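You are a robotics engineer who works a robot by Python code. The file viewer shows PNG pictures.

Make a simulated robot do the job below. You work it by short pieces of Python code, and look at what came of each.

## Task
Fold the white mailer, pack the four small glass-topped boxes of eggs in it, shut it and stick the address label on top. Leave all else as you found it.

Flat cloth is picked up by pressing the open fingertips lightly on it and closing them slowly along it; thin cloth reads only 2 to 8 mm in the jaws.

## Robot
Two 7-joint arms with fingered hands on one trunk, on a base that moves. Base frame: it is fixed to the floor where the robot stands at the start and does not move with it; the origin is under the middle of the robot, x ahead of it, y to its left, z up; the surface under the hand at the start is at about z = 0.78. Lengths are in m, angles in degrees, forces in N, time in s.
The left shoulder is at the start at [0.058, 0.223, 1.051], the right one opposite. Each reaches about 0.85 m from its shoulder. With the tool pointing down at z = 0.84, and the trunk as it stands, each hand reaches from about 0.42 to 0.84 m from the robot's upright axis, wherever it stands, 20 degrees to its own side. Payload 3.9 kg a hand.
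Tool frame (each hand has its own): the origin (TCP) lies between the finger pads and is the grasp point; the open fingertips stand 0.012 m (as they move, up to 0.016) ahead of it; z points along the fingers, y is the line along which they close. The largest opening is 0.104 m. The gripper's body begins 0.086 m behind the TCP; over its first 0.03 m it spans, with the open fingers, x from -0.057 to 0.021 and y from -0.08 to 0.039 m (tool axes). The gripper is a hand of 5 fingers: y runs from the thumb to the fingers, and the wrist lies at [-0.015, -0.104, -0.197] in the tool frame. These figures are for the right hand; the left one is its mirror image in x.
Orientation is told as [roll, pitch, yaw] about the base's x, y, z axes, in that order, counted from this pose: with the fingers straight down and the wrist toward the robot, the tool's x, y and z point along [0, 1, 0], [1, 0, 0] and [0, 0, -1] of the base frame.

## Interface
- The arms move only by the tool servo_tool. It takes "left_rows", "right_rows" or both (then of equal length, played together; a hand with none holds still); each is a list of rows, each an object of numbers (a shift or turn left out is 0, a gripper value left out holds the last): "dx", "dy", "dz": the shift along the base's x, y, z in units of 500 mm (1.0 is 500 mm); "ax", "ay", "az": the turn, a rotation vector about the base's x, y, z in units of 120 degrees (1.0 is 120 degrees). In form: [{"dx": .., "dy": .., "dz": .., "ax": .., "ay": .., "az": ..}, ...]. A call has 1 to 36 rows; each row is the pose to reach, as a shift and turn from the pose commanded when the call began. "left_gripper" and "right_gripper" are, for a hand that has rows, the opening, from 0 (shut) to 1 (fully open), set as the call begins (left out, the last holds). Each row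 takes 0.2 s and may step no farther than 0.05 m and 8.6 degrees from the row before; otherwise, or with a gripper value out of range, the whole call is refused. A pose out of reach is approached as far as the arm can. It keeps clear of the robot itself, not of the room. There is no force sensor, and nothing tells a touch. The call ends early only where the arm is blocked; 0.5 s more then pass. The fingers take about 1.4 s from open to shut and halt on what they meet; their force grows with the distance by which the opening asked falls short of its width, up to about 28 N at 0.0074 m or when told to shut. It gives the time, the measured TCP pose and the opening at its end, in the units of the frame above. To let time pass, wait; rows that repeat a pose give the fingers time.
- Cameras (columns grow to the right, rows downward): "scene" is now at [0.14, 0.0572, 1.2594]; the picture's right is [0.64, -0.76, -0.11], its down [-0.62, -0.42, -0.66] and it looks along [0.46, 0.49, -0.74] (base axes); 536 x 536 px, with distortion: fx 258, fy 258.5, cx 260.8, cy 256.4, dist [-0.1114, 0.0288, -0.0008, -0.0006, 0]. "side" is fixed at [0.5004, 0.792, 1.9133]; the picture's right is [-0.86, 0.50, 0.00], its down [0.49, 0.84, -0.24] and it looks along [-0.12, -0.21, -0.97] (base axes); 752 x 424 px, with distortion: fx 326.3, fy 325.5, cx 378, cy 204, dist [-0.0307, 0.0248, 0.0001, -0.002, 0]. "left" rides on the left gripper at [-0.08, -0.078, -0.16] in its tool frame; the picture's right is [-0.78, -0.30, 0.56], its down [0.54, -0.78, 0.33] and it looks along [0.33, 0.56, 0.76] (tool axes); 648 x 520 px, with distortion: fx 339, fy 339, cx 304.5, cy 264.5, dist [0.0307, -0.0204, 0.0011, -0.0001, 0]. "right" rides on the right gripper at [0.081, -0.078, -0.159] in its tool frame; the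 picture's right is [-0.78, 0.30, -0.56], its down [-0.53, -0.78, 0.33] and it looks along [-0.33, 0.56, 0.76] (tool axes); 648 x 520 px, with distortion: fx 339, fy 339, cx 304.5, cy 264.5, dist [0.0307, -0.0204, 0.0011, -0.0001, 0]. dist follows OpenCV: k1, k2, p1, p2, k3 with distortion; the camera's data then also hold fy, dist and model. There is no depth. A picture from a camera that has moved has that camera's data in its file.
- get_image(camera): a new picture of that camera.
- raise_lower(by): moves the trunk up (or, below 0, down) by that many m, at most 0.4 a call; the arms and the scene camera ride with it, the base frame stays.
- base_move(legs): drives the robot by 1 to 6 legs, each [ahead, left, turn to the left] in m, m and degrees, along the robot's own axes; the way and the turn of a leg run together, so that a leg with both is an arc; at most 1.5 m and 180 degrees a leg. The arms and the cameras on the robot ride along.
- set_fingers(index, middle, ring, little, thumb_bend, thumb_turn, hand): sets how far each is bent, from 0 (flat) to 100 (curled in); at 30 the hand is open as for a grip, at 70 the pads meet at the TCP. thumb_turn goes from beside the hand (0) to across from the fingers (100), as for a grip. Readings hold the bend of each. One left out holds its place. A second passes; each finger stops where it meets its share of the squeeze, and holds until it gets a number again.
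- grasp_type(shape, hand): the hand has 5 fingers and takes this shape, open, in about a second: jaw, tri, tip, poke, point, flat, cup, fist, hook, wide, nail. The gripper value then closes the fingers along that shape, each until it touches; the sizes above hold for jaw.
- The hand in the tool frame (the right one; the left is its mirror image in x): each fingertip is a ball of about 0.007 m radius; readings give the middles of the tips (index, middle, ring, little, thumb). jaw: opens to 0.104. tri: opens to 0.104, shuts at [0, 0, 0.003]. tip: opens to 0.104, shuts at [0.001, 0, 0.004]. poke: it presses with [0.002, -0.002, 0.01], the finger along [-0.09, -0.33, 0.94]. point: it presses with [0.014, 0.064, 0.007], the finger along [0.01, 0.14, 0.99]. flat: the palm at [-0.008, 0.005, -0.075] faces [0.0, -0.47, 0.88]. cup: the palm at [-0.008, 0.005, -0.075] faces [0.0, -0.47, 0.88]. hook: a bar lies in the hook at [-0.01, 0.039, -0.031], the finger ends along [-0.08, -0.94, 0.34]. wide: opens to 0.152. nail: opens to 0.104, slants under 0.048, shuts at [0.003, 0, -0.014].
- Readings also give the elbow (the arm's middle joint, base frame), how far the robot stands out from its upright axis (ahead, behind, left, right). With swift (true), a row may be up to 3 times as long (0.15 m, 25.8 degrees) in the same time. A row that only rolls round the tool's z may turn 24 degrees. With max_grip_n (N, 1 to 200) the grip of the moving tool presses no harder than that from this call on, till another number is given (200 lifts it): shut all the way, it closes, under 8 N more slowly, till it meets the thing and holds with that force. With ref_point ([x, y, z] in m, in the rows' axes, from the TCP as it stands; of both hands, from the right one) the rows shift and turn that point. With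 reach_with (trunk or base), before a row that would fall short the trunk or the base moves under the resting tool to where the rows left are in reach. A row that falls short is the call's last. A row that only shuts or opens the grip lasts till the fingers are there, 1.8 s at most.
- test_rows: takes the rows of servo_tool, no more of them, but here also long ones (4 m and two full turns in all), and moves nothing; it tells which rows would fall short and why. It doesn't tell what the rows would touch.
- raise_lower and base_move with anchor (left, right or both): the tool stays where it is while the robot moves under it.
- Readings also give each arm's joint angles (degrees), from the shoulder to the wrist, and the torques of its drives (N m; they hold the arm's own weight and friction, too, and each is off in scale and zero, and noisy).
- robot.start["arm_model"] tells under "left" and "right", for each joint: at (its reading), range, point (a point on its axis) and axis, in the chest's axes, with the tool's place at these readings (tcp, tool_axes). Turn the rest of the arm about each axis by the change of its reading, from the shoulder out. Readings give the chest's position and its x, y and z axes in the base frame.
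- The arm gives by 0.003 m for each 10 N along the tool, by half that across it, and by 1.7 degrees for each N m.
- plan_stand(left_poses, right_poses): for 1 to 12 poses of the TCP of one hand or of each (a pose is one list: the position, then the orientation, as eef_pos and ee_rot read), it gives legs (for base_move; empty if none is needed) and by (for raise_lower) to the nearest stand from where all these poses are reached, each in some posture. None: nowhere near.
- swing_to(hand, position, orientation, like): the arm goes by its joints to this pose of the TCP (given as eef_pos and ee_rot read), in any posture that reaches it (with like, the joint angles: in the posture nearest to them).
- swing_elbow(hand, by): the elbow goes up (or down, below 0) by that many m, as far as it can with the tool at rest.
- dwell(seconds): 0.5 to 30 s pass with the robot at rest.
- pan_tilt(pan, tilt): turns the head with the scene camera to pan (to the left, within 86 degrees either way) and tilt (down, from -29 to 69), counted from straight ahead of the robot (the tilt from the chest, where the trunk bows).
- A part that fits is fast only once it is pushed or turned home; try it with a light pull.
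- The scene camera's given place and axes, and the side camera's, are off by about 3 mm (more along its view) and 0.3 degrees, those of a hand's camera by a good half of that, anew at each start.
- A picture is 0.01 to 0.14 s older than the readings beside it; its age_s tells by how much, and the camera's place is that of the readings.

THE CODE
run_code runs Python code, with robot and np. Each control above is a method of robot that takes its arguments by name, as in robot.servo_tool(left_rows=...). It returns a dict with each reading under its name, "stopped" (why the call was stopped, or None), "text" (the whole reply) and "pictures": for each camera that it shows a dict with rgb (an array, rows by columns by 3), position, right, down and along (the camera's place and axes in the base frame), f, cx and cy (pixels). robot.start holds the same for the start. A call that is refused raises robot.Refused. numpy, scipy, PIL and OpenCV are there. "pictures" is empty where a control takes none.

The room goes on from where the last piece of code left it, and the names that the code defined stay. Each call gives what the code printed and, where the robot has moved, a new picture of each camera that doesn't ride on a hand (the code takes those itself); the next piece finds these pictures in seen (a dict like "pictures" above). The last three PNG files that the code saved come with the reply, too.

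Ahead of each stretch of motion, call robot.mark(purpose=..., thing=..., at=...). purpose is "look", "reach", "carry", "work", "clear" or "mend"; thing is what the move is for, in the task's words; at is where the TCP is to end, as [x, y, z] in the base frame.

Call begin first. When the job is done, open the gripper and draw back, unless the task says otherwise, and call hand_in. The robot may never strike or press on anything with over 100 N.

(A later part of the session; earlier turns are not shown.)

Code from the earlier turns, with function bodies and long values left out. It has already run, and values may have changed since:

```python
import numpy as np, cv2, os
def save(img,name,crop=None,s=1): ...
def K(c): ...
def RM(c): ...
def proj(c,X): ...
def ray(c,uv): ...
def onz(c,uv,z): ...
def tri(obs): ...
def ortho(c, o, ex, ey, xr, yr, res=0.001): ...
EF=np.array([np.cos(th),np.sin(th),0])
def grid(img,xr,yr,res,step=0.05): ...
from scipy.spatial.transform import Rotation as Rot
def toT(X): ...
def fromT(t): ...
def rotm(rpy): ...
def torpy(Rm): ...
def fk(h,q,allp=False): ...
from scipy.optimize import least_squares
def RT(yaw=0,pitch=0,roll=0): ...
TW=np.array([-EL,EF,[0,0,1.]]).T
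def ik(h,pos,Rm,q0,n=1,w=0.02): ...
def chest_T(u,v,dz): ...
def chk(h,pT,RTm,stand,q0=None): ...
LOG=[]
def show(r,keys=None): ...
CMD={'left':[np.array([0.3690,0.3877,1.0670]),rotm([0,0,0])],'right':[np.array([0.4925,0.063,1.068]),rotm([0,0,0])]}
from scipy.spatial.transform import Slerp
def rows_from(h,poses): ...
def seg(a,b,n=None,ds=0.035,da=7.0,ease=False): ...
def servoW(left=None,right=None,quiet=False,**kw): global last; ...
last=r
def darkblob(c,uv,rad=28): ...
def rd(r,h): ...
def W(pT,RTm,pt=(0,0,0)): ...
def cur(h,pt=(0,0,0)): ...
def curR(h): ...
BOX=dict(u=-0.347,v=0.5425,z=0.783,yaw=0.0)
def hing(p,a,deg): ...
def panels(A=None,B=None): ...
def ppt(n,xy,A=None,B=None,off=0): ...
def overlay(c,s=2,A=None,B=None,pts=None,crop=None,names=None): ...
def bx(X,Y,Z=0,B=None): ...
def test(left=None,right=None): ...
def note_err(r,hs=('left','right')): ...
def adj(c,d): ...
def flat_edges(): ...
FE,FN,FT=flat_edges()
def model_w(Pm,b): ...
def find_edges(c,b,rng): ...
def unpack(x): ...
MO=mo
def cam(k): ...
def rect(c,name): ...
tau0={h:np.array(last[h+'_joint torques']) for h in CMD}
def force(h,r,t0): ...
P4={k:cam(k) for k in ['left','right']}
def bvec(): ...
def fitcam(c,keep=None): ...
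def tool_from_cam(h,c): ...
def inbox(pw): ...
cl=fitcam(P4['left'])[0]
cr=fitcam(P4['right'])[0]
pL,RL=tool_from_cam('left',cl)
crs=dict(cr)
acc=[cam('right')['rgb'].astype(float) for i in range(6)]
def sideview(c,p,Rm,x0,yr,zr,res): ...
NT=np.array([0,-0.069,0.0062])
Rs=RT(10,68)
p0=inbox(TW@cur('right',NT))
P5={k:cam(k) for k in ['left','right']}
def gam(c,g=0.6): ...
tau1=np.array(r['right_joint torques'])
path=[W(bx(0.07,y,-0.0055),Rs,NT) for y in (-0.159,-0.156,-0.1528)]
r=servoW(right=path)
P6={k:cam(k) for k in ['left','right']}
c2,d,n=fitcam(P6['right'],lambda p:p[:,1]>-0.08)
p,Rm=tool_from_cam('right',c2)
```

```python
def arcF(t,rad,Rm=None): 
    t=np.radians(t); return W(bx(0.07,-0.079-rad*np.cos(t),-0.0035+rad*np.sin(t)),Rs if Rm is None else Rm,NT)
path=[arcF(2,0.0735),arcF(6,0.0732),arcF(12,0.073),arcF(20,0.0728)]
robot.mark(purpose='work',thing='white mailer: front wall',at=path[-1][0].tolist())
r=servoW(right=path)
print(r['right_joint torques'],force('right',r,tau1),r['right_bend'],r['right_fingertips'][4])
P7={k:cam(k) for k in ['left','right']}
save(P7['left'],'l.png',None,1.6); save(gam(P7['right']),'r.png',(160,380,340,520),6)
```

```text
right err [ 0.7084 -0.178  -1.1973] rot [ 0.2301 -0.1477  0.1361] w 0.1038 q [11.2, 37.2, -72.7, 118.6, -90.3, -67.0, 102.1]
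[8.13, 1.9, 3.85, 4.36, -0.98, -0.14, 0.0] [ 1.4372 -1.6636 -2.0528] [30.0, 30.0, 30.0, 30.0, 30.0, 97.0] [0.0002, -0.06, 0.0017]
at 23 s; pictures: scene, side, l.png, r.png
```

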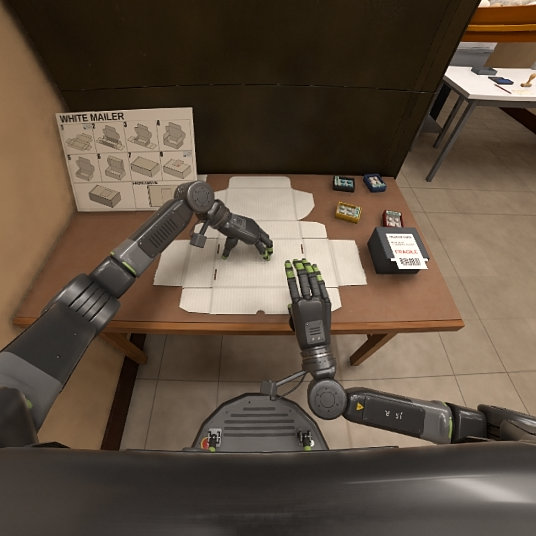

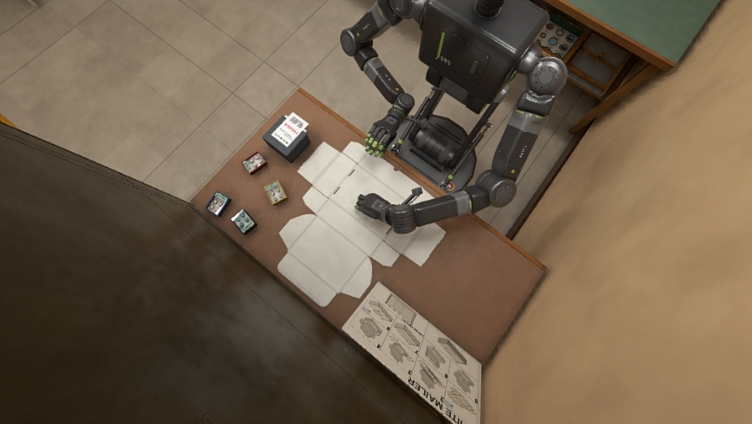

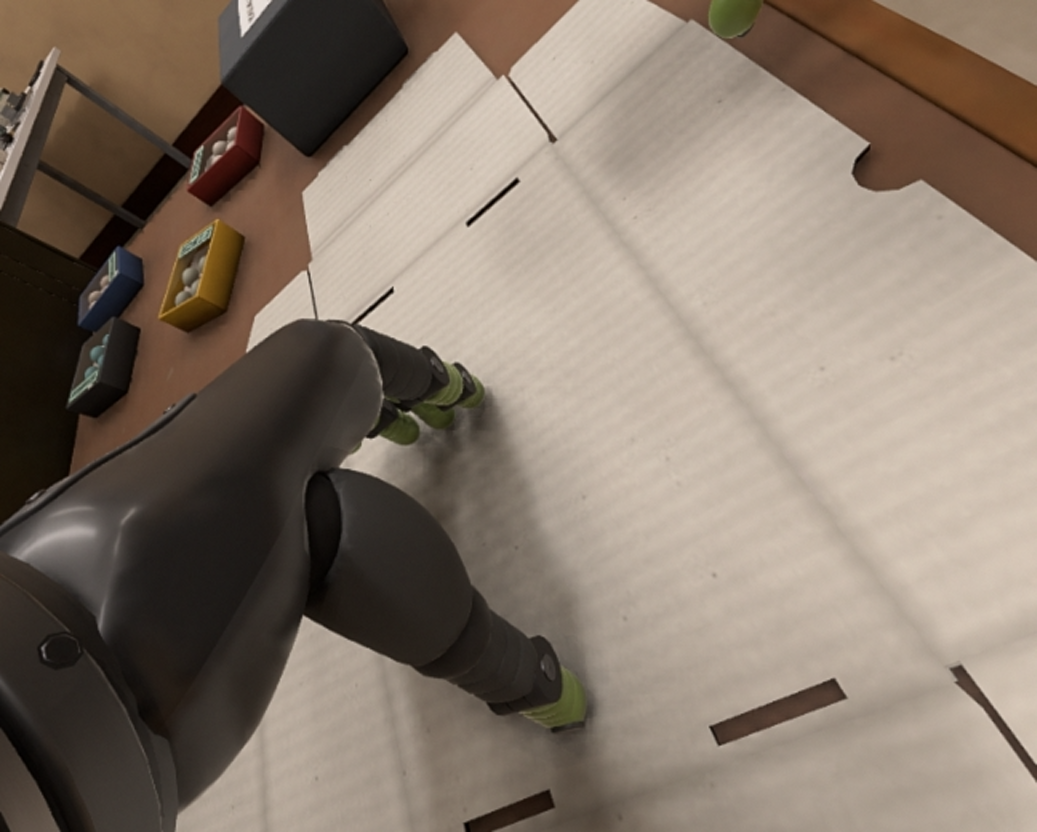

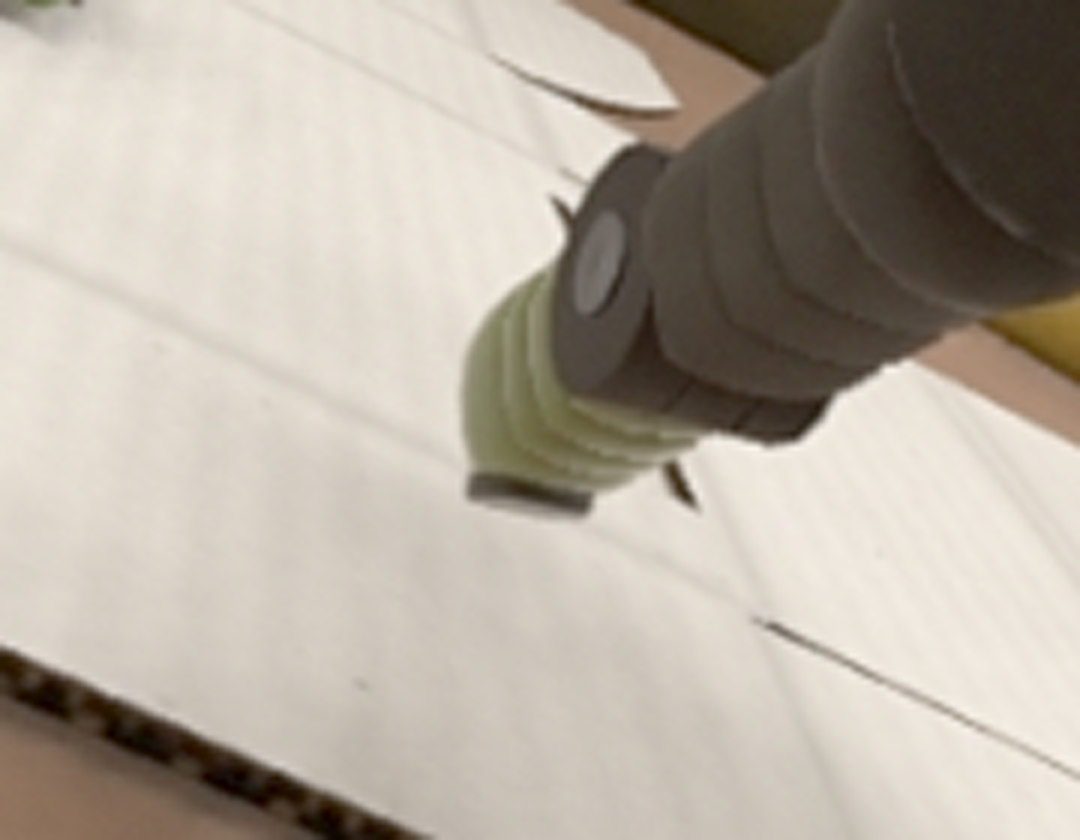

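```python
def fitbox(cs,keep=None,free=(0,1,3)):
    b=bvec().copy()
    for rng in [8,4,2]:
        ed=[]
        for c in cs:
            idx,q,n=find_edges(c,b,rng)
            if keep is not None:
                m=keep(FE[idx]); idx,q,n=idx[m],q[m],n[m]
            ed.append((idx,q,n))
        def f(x):
            bb=b.copy(); bb[list(free)]+=x*1e-3; res=[]
            for c,(idx,q,n) in zip(cs,ed):
                e=((proj(c,model_w(FE[idx],bb))-q)*n).sum(1); res.append(np.sign(e)*np.sqrt(2*(np.sqrt(1+(e/0.7)**2)-1)))
            return np.concatenate(res)
        x=least_squares(f,np.zeros(len(free))).x; b[list(free)]+=x*1e-3
    return dict(u=b[0],v=b[1],z=b[2],yaw=np.degrees(b[3]))
for nm,Pp in [('P4',P4),('P5',P5),('P6',P6),('P7',P7)]:
    print(nm,fitbox([Pp['left']],lambda p:p[:,1]>-0.08),fitbox([Pp['right']],lambda p:p[:,1]>-0.08))
BOX.update(fitbox([P7['left'],P7['right']],lambda p:p[:,1]>-0.08))
save(overlay(P7['left']),'l.png'); save(overlay(P7['right']),'r.png')
```

```text
P4 {'u': np.float64(-0.3465240777875431), 'v': np.float64(0.5417641993169549), 'z': np.float64(0.7814), 'yaw': np.float64(0.12528091022914145)} {'u': np.float64(-0.34690025268444535), 'v': np.float64(0.540723279395225), 'z': np.float64(0.7814), 'yaw': np.float64(0.23482367547644034)}
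P5 {'u': np.float64(-0.3475646249713203), 'v': np.float64(0.5413169902117402), 'z': np.float64(0.7814), 'yaw': np.float64(0.13706024341954648)} {'u': np.float64(-0.3440950886612172), 'v': np.float64(0.5525250849064426), 'z': np.float64(0.7814), 'yaw': np.float64(-0.022996846764000572)}
P6 {'u': np.float64(-0.3461107075194346), 'v': np.float64(0.5450995233252837), 'z': np.float64(0.7814), 'yaw': np.float64(0.45218004727900035)} {'u': np.float64(-0.34676070179837115), 'v': np.float64(0.5522137314593822), 'z': np.float64(0.7814), 'yaw': np.float64(-0.006454609040297285)}
P7 {'u': np.float64(-0.3475139566749239), 'v': np.float64(0.5463276376952186), 'z': np.float64(0.7814), 'yaw': np.float64(0.6224165757852514)} {'u': np.float64(-0.3486511063497122), 'v': np.float64(0.546686755760973), 'z': np.float64(0.7814), 'yaw': np.float64(0.3347101012102786)}
at 23 s; pictures: l.png, r.png
```

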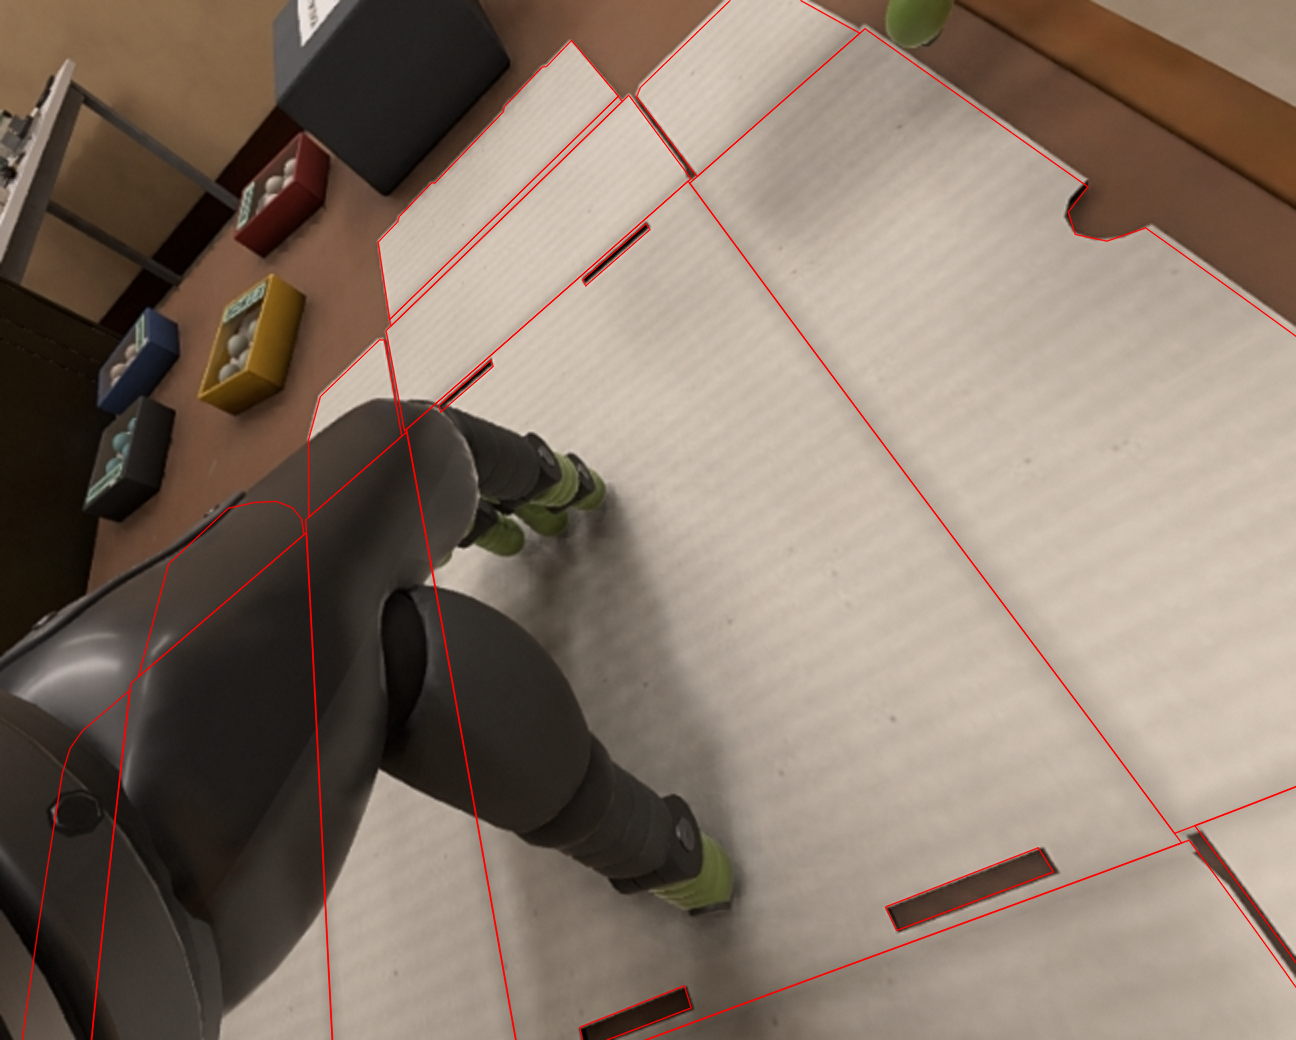

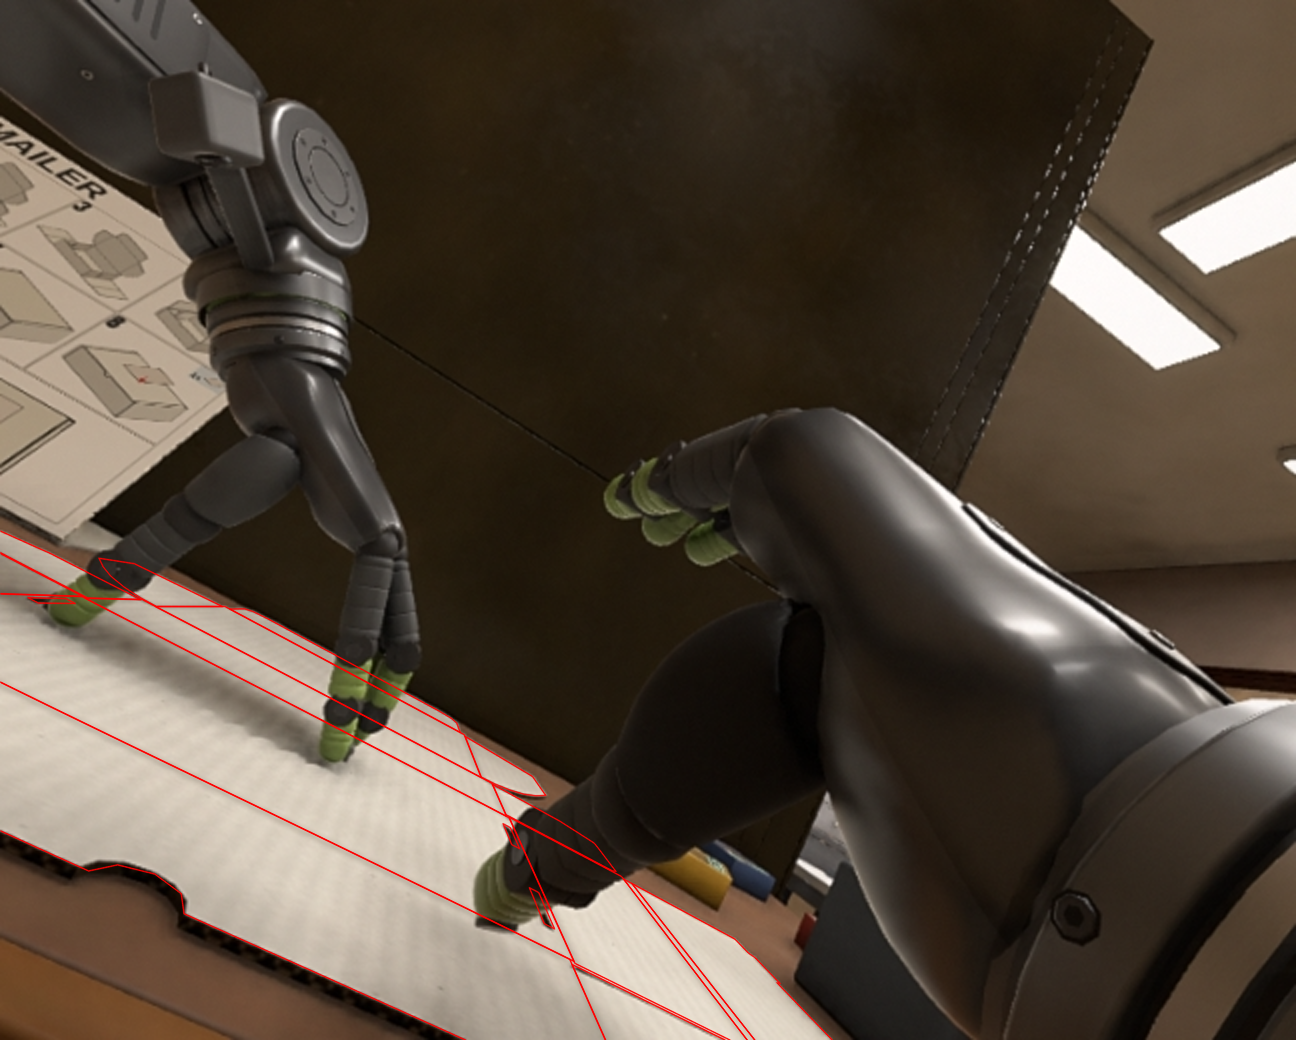

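```python
BOX.update(u=-0.3478,v=0.5464,yaw=0.5)
def rebase(r0,r1):
    "carry the commanded poses along with a base move"
    a=r0['robot x, y, heading'];b=r1['robot x, y, heading']
    Rz=Rot.from_euler('z',b[2]-a[2],degrees=True).as_matrix()
    for h in CMD: CMD[h]=[Rz@(CMD[h][0]-np.array([a[0],a[1],0]))+np.array([b[0],b[1],0]),Rz@CMD[h][1]]
r0=last
robot.mark(purpose='work',thing='white mailer: draw it over the table edge',at=(CMD['left'][0]-0.155*EF).tolist())
r=robot.base_move(legs=[[-0.155,0,0]]); LOG.append(r); last=r
show(r,['robot x, y, heading']); print(toT(np.r_[r['robot x, y, heading'][:2],0]))
rebase(r0,r)
for h in CMD: print(h,(np.array(r[h+'_eef_pos'])-CMD[h][0])@TW*1000)
P8={k:cam(k) for k in ['left','right','scene']}
save(P8['left'],'l.png',None,1.6); save(P8['right'],'r.png',None,1.6)
```

```text
t 24.6 stopped None
  left T [-0.3863  0.3982  0.7943] rot [0.5, -0.9, -68.4] w 0.104 q [52.8, 17.2, -48.9, 70.0, 76.2, -75.6, -57.5] tau [13.02, 1.05, 3.9, 3.55, -0.1, 0.48, -0.03]
  right T [-0.28    0.2604  0.8694] rot [-0.6, -68.2, 32.3] w 0.1038 q [11.2, 37.2, -72.7, 118.6, -90.3, -67.0, 102.1] tau [7.4, 2.36, 4.22, 4.04, -0.88, -0.13, 0.01]
  robot x, y, heading [-0.233, 0.2791, 22.1]
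[-0.3453 -0.1139  0.    ]
left [ 1.5797 -2.2751  4.9   ]
right [ 1.2773 -2.5315  0.3027]
at 25 s; pictures: scene, side, l.png, r.png
```

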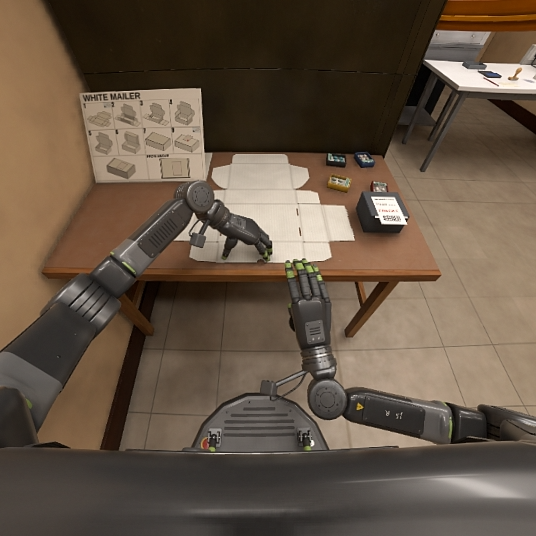

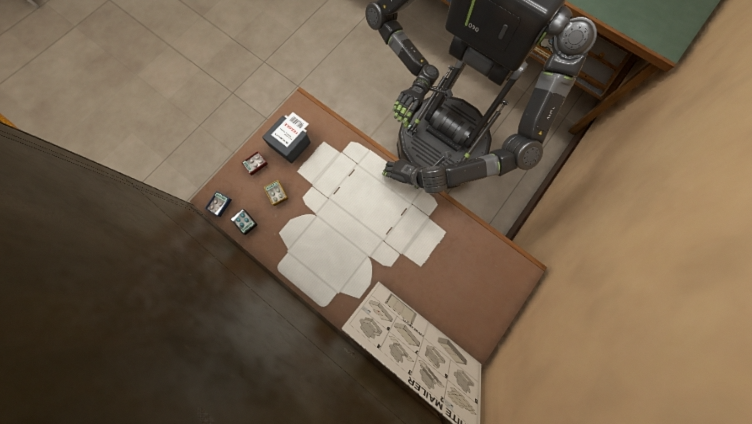

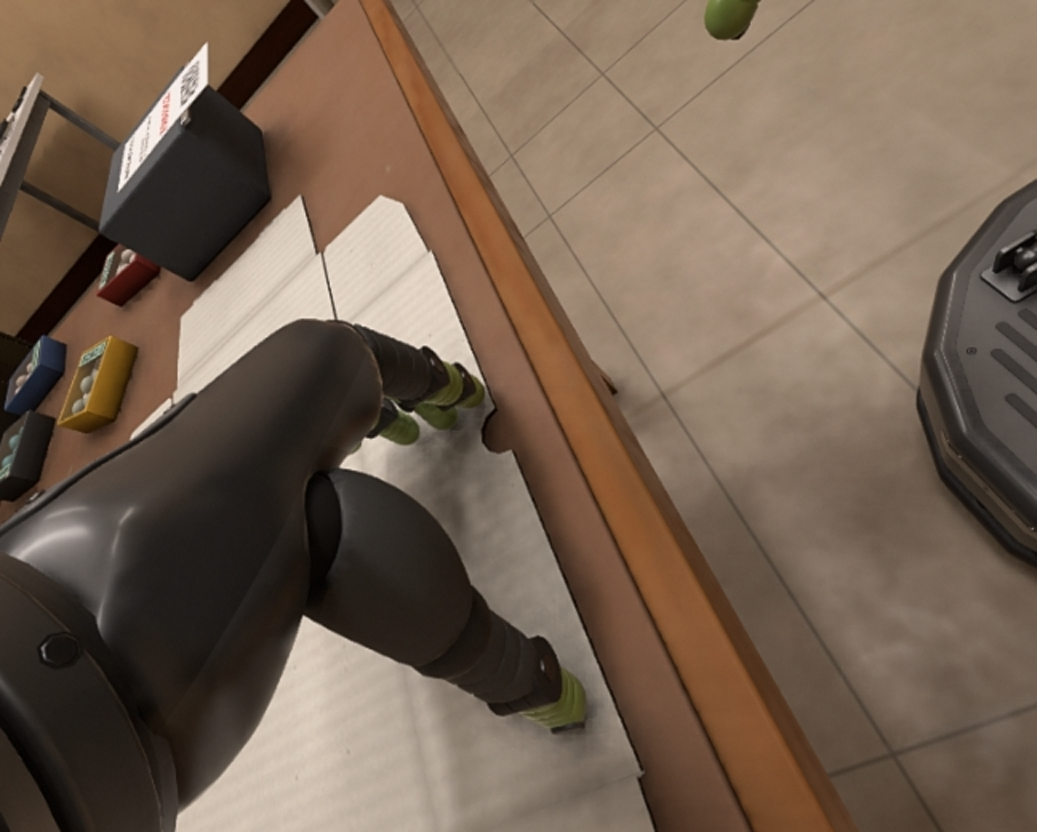

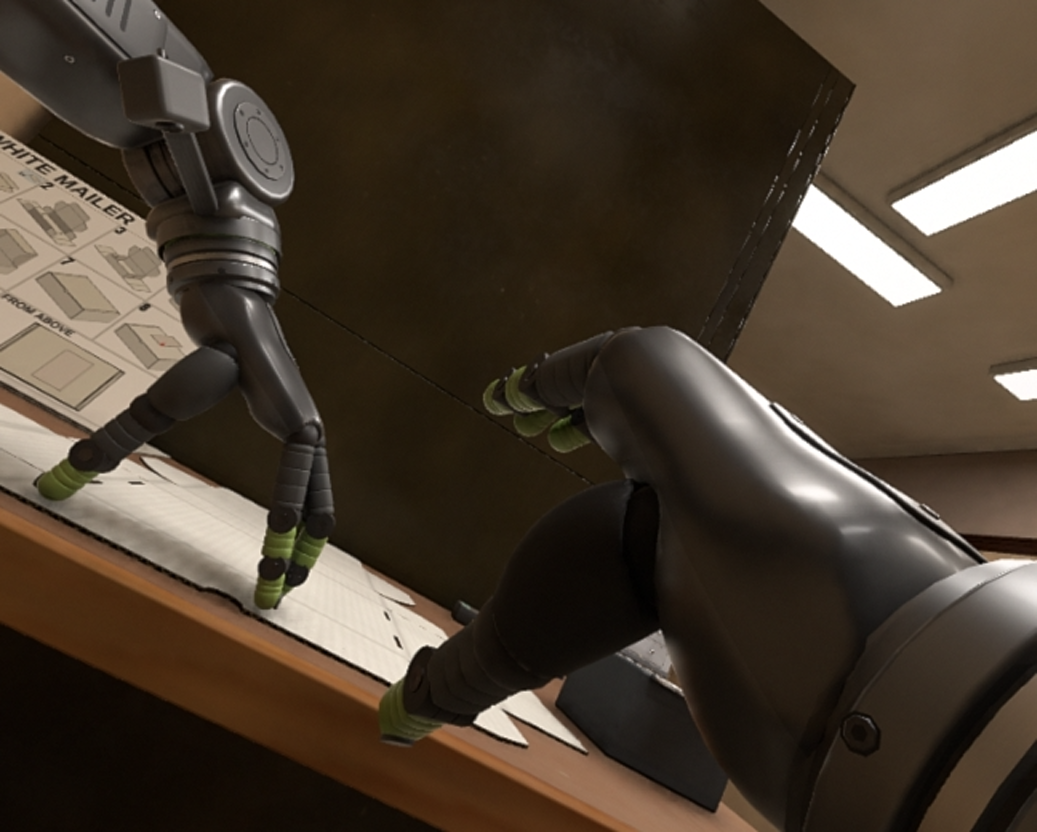

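```python
for h in CMD: CMD[h][0]=CMD[h][0]+TW@np.array([0.0008,-0.0018,0])
for k in P8: print(k,fitbox([P8[k]]))
print('side',fitbox([adj(seen['side'],MO['side'])]))
PT={'right':np.array([0.014,0.063,0.0]),'left':np.array([-0.014,0.063,0.0])}  # index ball centre, shape point
RLp=RT(-8,18); RRp=RT(8,18)
pl=W(bx(-0.226,0.098,0.03),RLp,PT['left']); pr=W(bx(0.226,0.098,0.03),RRp,PT['right'])
def via(h,*wps,n=None,ds=0.04,da=8.0):
    out=[];a=CMD[h]
    for b in wps: out+=seg(a,b,None,ds,da); a=b
    return out
def spline(h,wps,n=None,ds=0.04,da=7.5,start=None):
    "smooth path through waypoints"
    from scipy.interpolate import PchipInterpolator
    al=[start or CMD[h]]+list(wps)
    d=[max(np.linalg.norm(np.array(b[0])-a[0])/ds,np.degrees(Rot.from_matrix(b[1]@a[1].T).magnitude())/da,1e-3) for a,b in zip(al[:-1],al[1:])]
    t=np.r_[0,np.cumsum(d)]; f=PchipInterpolator(t,np.array([a[0] for a in al])); s=Slerp(t,Rot.from_matrix([a[1] for a in al]))
    m=max(n or 0,int(np.ceil(t[-1])))
    while True:
        ts=np.minimum(np.arange(1,m+1)/m*t[-1],t[-1]); ps=f(ts)
        if np.max(np.linalg.norm(np.diff(np.vstack([al[0][0],ps]),axis=0),axis=1))<0.048: break
        m+=1
    return [(p,s(tt).as_matrix()) for p,tt in zip(ps,ts)]
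def both(lw,rw,**k):
    a=spline('left',lw,**k);b=spline('right',rw,**k);n=max(len(a),len(b))
    return dict(left=spline('left',lw,n,**k),right=spline('right',rw,n,**k))
up=(CMD['left'][0]+[0,0,0.03],CMD['left'][1])
mid=W(bx(0.15,-0.15,0.07),RT(10,40),NT)
mv=both([up,pl],[mid,pr]); test(**mv); print(len(mv['left']))
```

```text
left {'u': np.float64(-0.34624923240283684), 'v': np.float64(0.5449101287226618), 'z': np.float64(0.7814), 'yaw': np.float64(0.5143702702123789)}
right {'u': np.float64(-0.34649515559351096), 'v': np.float64(0.5519875610482479), 'z': np.float64(0.7814), 'yaw': np.float64(0.8068249832175287)}
scene {'u': np.float64(-0.34898783862571653), 'v': np.float64(0.5472212530060138), 'z': np.float64(0.7814), 'yaw': np.float64(0.6365885048276431)}
side {'u': np.float64(-0.34804526825696447), 'v': np.float64(0.5456596605373083), 'z': np.float64(0.7814), 'yaw': np.float64(0.5588883310692806)}
every row is in reach
left fingertips at the last pose, as now bent (base frame): [[0.381, 0.777, 0.812], [0.378, 0.793, 0.811], [0.374, 0.81, 0.815], [0.361, 0.823, 0.833], [0.271, 0.756, 0.775]]
right fingertips at the last pose, as now bent (base frame): [[0.557, 0.343, 0.807], [0.566, 0.329, 0.807], [0.575, 0.314, 0.811], [0.574, 0.296, 0.828], [0.462, 0.281, 0.771]]
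12
at 25 s; pictures: scene, side
```

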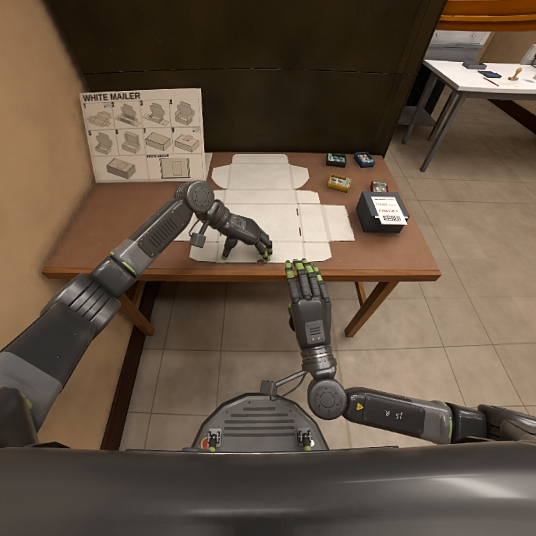

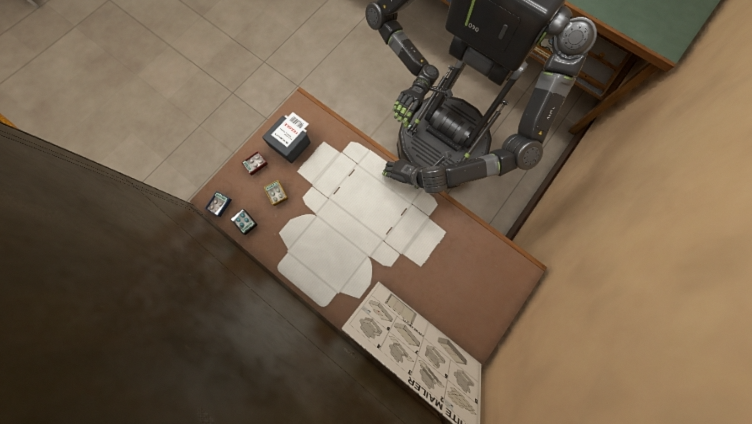

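```python
BOX.update(u=-0.3478,v=0.546,yaw=0.55)
MT={'right':np.array([-0.011,0.0593,0.0042]),'left':np.array([0.011,0.0593,0.0042])}
RLp=RT(-3,-3); RRp=RT(3,-3)
up=(CMD['left'][0]+[0,0,0.03],CMD['left'][1])
mid=W(bx(0.15,-0.16,0.07),RT(8,35),NT)
mv=both([up,W(bx(-0.22,0.06,0.045),RT(-15,-2),MT['left']),W(bx(-0.24,0.096,0.012),RLp,MT['left'])],[mid,W(bx(0.235,0.07,0.05),RT(4,2),MT['right']),W(bx(0.238,0.096,0.012),RRp,MT['right'])]); test(**mv); print(len(mv['left']))
print('thumb heights',[round(inbox(p+Rm@NT)[2],3) for p,Rm in mv['right']],[round(inbox(p+Rm@NT)[2],3) for p,Rm in mv['left']])
```

```text
every row is in reach
left fingertips at the last pose, as now bent (base frame): [[0.383, 0.766, 0.799], [0.379, 0.782, 0.798], [0.374, 0.799, 0.803], [0.367, 0.812, 0.822], [0.27, 0.734, 0.805]]
right fingertips at the last pose, as now bent (base frame): [[0.55, 0.355, 0.795], [0.558, 0.34, 0.794], [0.567, 0.325, 0.798], [0.571, 0.31, 0.817], [0.446, 0.3, 0.802]]
13
thumb heights [np.float64(0.034), np.float64(0.045), np.float64(0.053), np.float64(0.059), np.float64(0.064), np.float64(0.069), np.float64(0.073), np.float64(0.072), np.float64(0.067), np.float64(0.059), np.float64(0.05), np.float64(0.039), np.float64(0.017)] [np.float64(0.033), np.float64(0.036), np.float64(0.038), np.float64(0.041), np.float64(0.042), np.float64(0.044), np.float64(0.045), np.float64(0.046), np.float64(0.047), np.float64(0.047), np.float64(0.047), np.float64(0.04), np.float64(0.017)]
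at 25 s; pictures: scene, side
```

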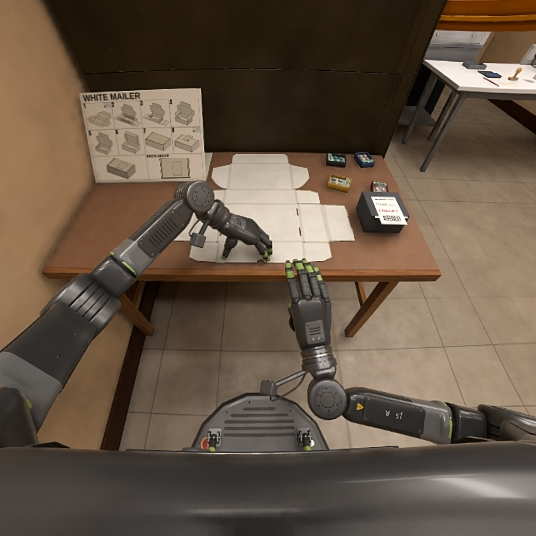

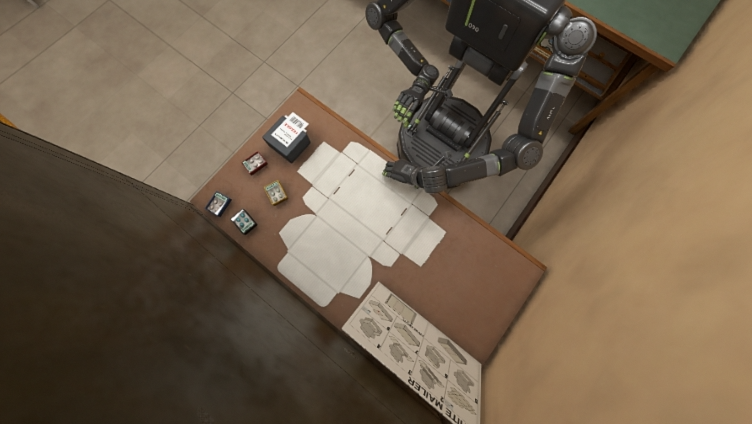

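```python
robot.mark(purpose='reach',thing='white mailer: far edges of the side flaps',at=mv['right'][-1][0].tolist())
r=servoW(**mv); note_err(r)
tau0={h:np.array(last[h+'_joint torques']) for h in CMD}
P9={k:cam(k) for k in ['left','right']}
for h in CMD:
    c2,d,n=fitcam(P9[h]); p,Rm=tool_from_cam(h,c2); print(h,d,n,'mid',inbox(p+Rm@MT[h])*1000,'cmd',inbox(TW@cur(h,MT[h]))*1000)
save(overlay(P9['left'],1.6),'l.png'); save(overlay(P9['right'],1.6),'r.png')
```

```text
left err [0.8843 0.5718 5.0022] rot [0.724  0.464  0.2769] w 0.104 q [62.2, 16.6, -40.7, 44.6, 35.1, -58.4, 11.8]
right err [ 2.4284 -0.5852  1.1022] rot [0.1785 0.4096 0.0798] w 0.1038 q [69.1, 22.8, -65.0, 44.5, 53.1, -51.8, 20.2]
left [-0.6946 -0.9408  0.4088  0.0371 -0.0129  0.248 ] 47 mid [-238.5756   96.8759   16.5777] cmd [-240.   96.   12.]
right [ 0.3631 -2.6362  1.6573  0.5927 -0.0566 -1.1183] 42 mid [240.7463 100.674   14.4797] cmd [238.  96.  12.]
at 28 s; pictures: scene, side, l.png, r.png
```

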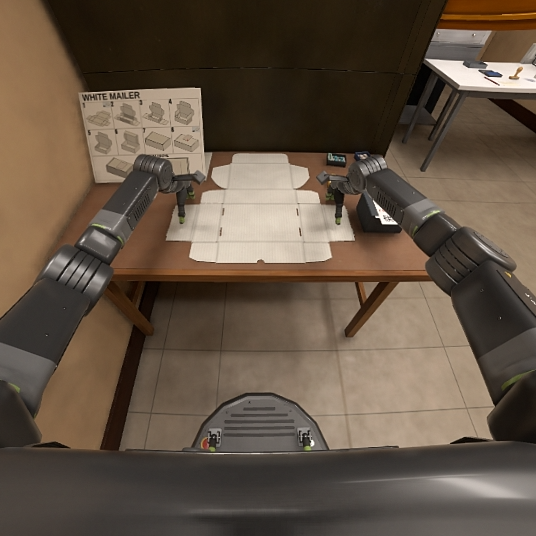

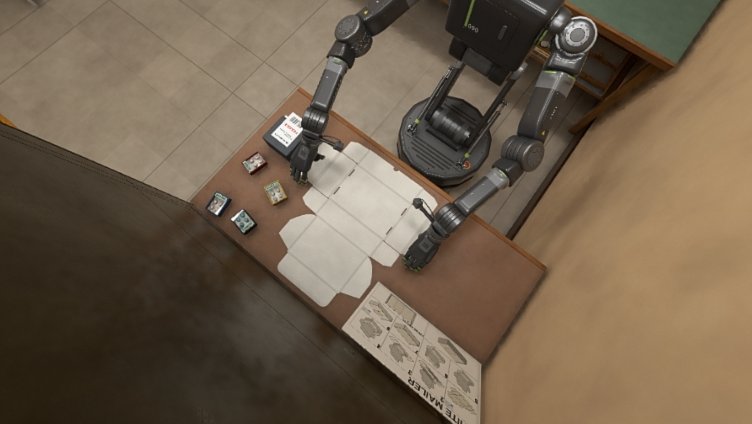

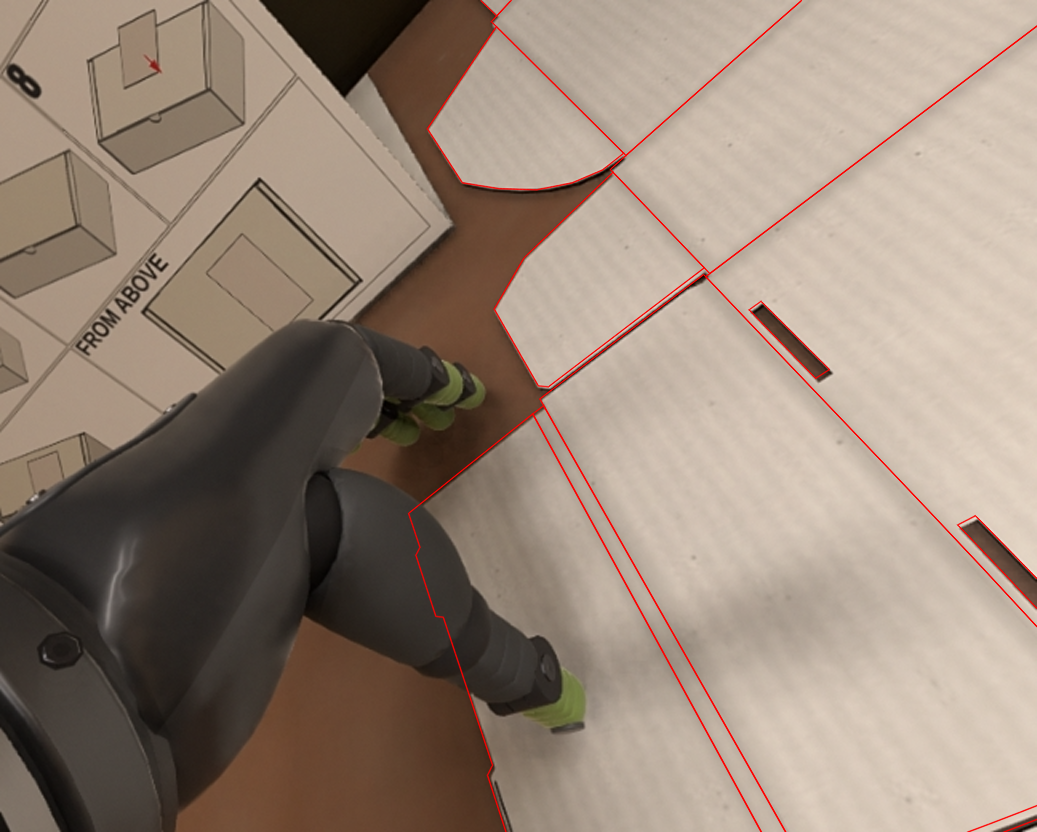

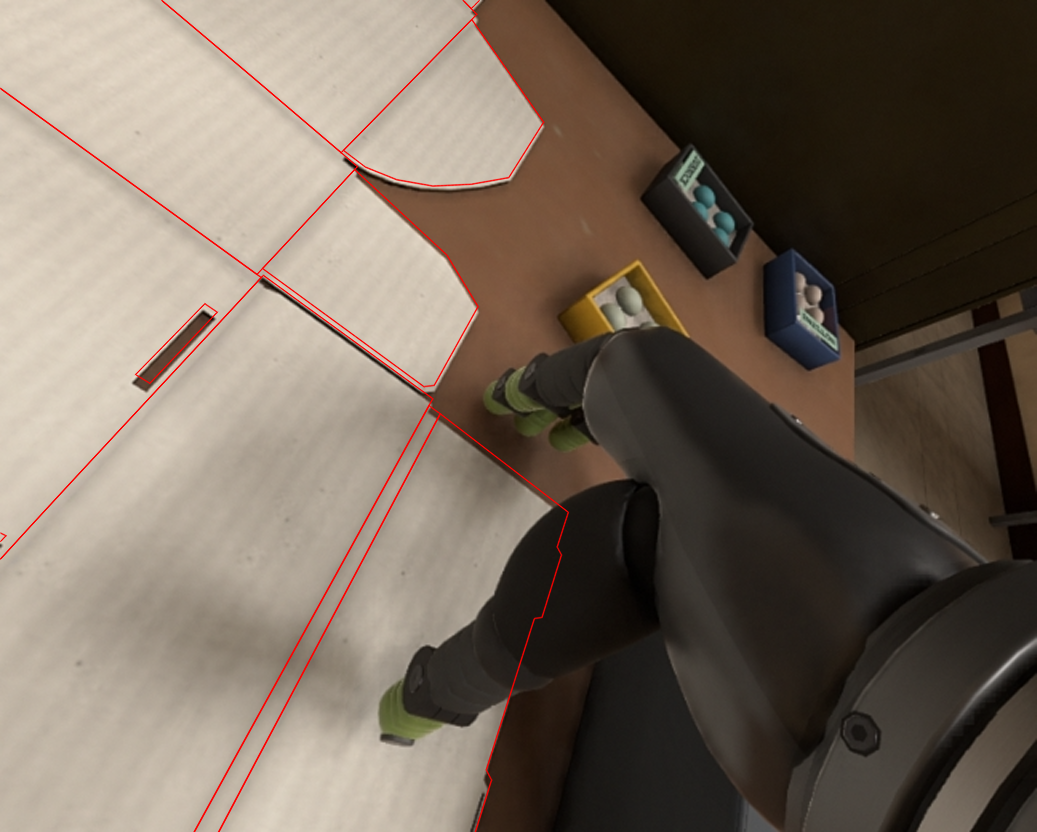

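```python
def shift(h,d_mm,rot_deg=(0,0,0)):
    CMD[h]=[CMD[h][0]+TW@np.array(d_mm)*1e-3,Rot.from_rotvec(np.radians(TW@np.array(rot_deg,float))).as_matrix()@CMD[h][1]]
shift('left',(1.0,0.3,4.5),(0.65,0.4,0.25)); shift('right',(2.5,2.0,2.4),(0.1,0.3,0))
def pull(h,s,Rm):
    x=-0.3478+s*0.24; z=BOX['z']+0.0038; v0=0.546+0.093+s*0.002
    vs=[v0,v0-0.008,v0-0.018,v0-0.035]+list(np.linspace(v0-0.058,0.495,5))+[0.482,0.475,0.474]
    return [W([x,v0+0.002,z+0.003],Rm,MT[h])]+[W([x,v,z],Rm,MT[h]) for v in vs]
mv=dict(left=pull('left',-1,RLp),right=pull('right',1,RRp))
robot.mark(purpose='work',thing='white mailer: draw it over the table edge',at=mv['right'][-1][0].tolist())
r=servoW(**mv)
for h in CMD: print(h,r[h+'_fingertips'],r[h+'_bend'])
P10={k:cam(k) for k in ['left','right','scene']}
save(P10['left'],'l.png',None,1.3); save(P10['right'],'r.png',None,1.3)
```

```text
left err [-1.5099  1.9727  2.9022] rot [ 0.5991 -0.033  -0.3   ] w 0.1041 q [36.7, 37.2, -38.2, 97.2, 31.1, -72.3, 32.1]
right err [-2.5074  0.017   1.0022] rot [1.0878 0.2581 0.0914] w 0.1039 q [54.1, 48.8, -67.1, 99.2, 38.0, -62.1, 51.3]
left [[-0.0062, 0.0589, 0.0024], [0.0114, 0.0592, 0.0027], [0.0275, 0.0597, 0.0002], [0.043, 0.0573, -0.0194], [-0.0001, -0.0584, 0.0019]] [30.0, 30.0, 30.0, 30.0, 30.0, 97.0]
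right [[0.0063, 0.059, 0.0033], [-0.0111, 0.0593, 0.0044], [-0.0284, 0.0606, 0.0004], [-0.0435, 0.057, -0.019], [0.0002, -0.06, 0.0017]] [30.0, 30.0, 30.0, 30.0, 30.0, 97.0]
at 31 s; pictures: scene, side, l.png, r.png
```

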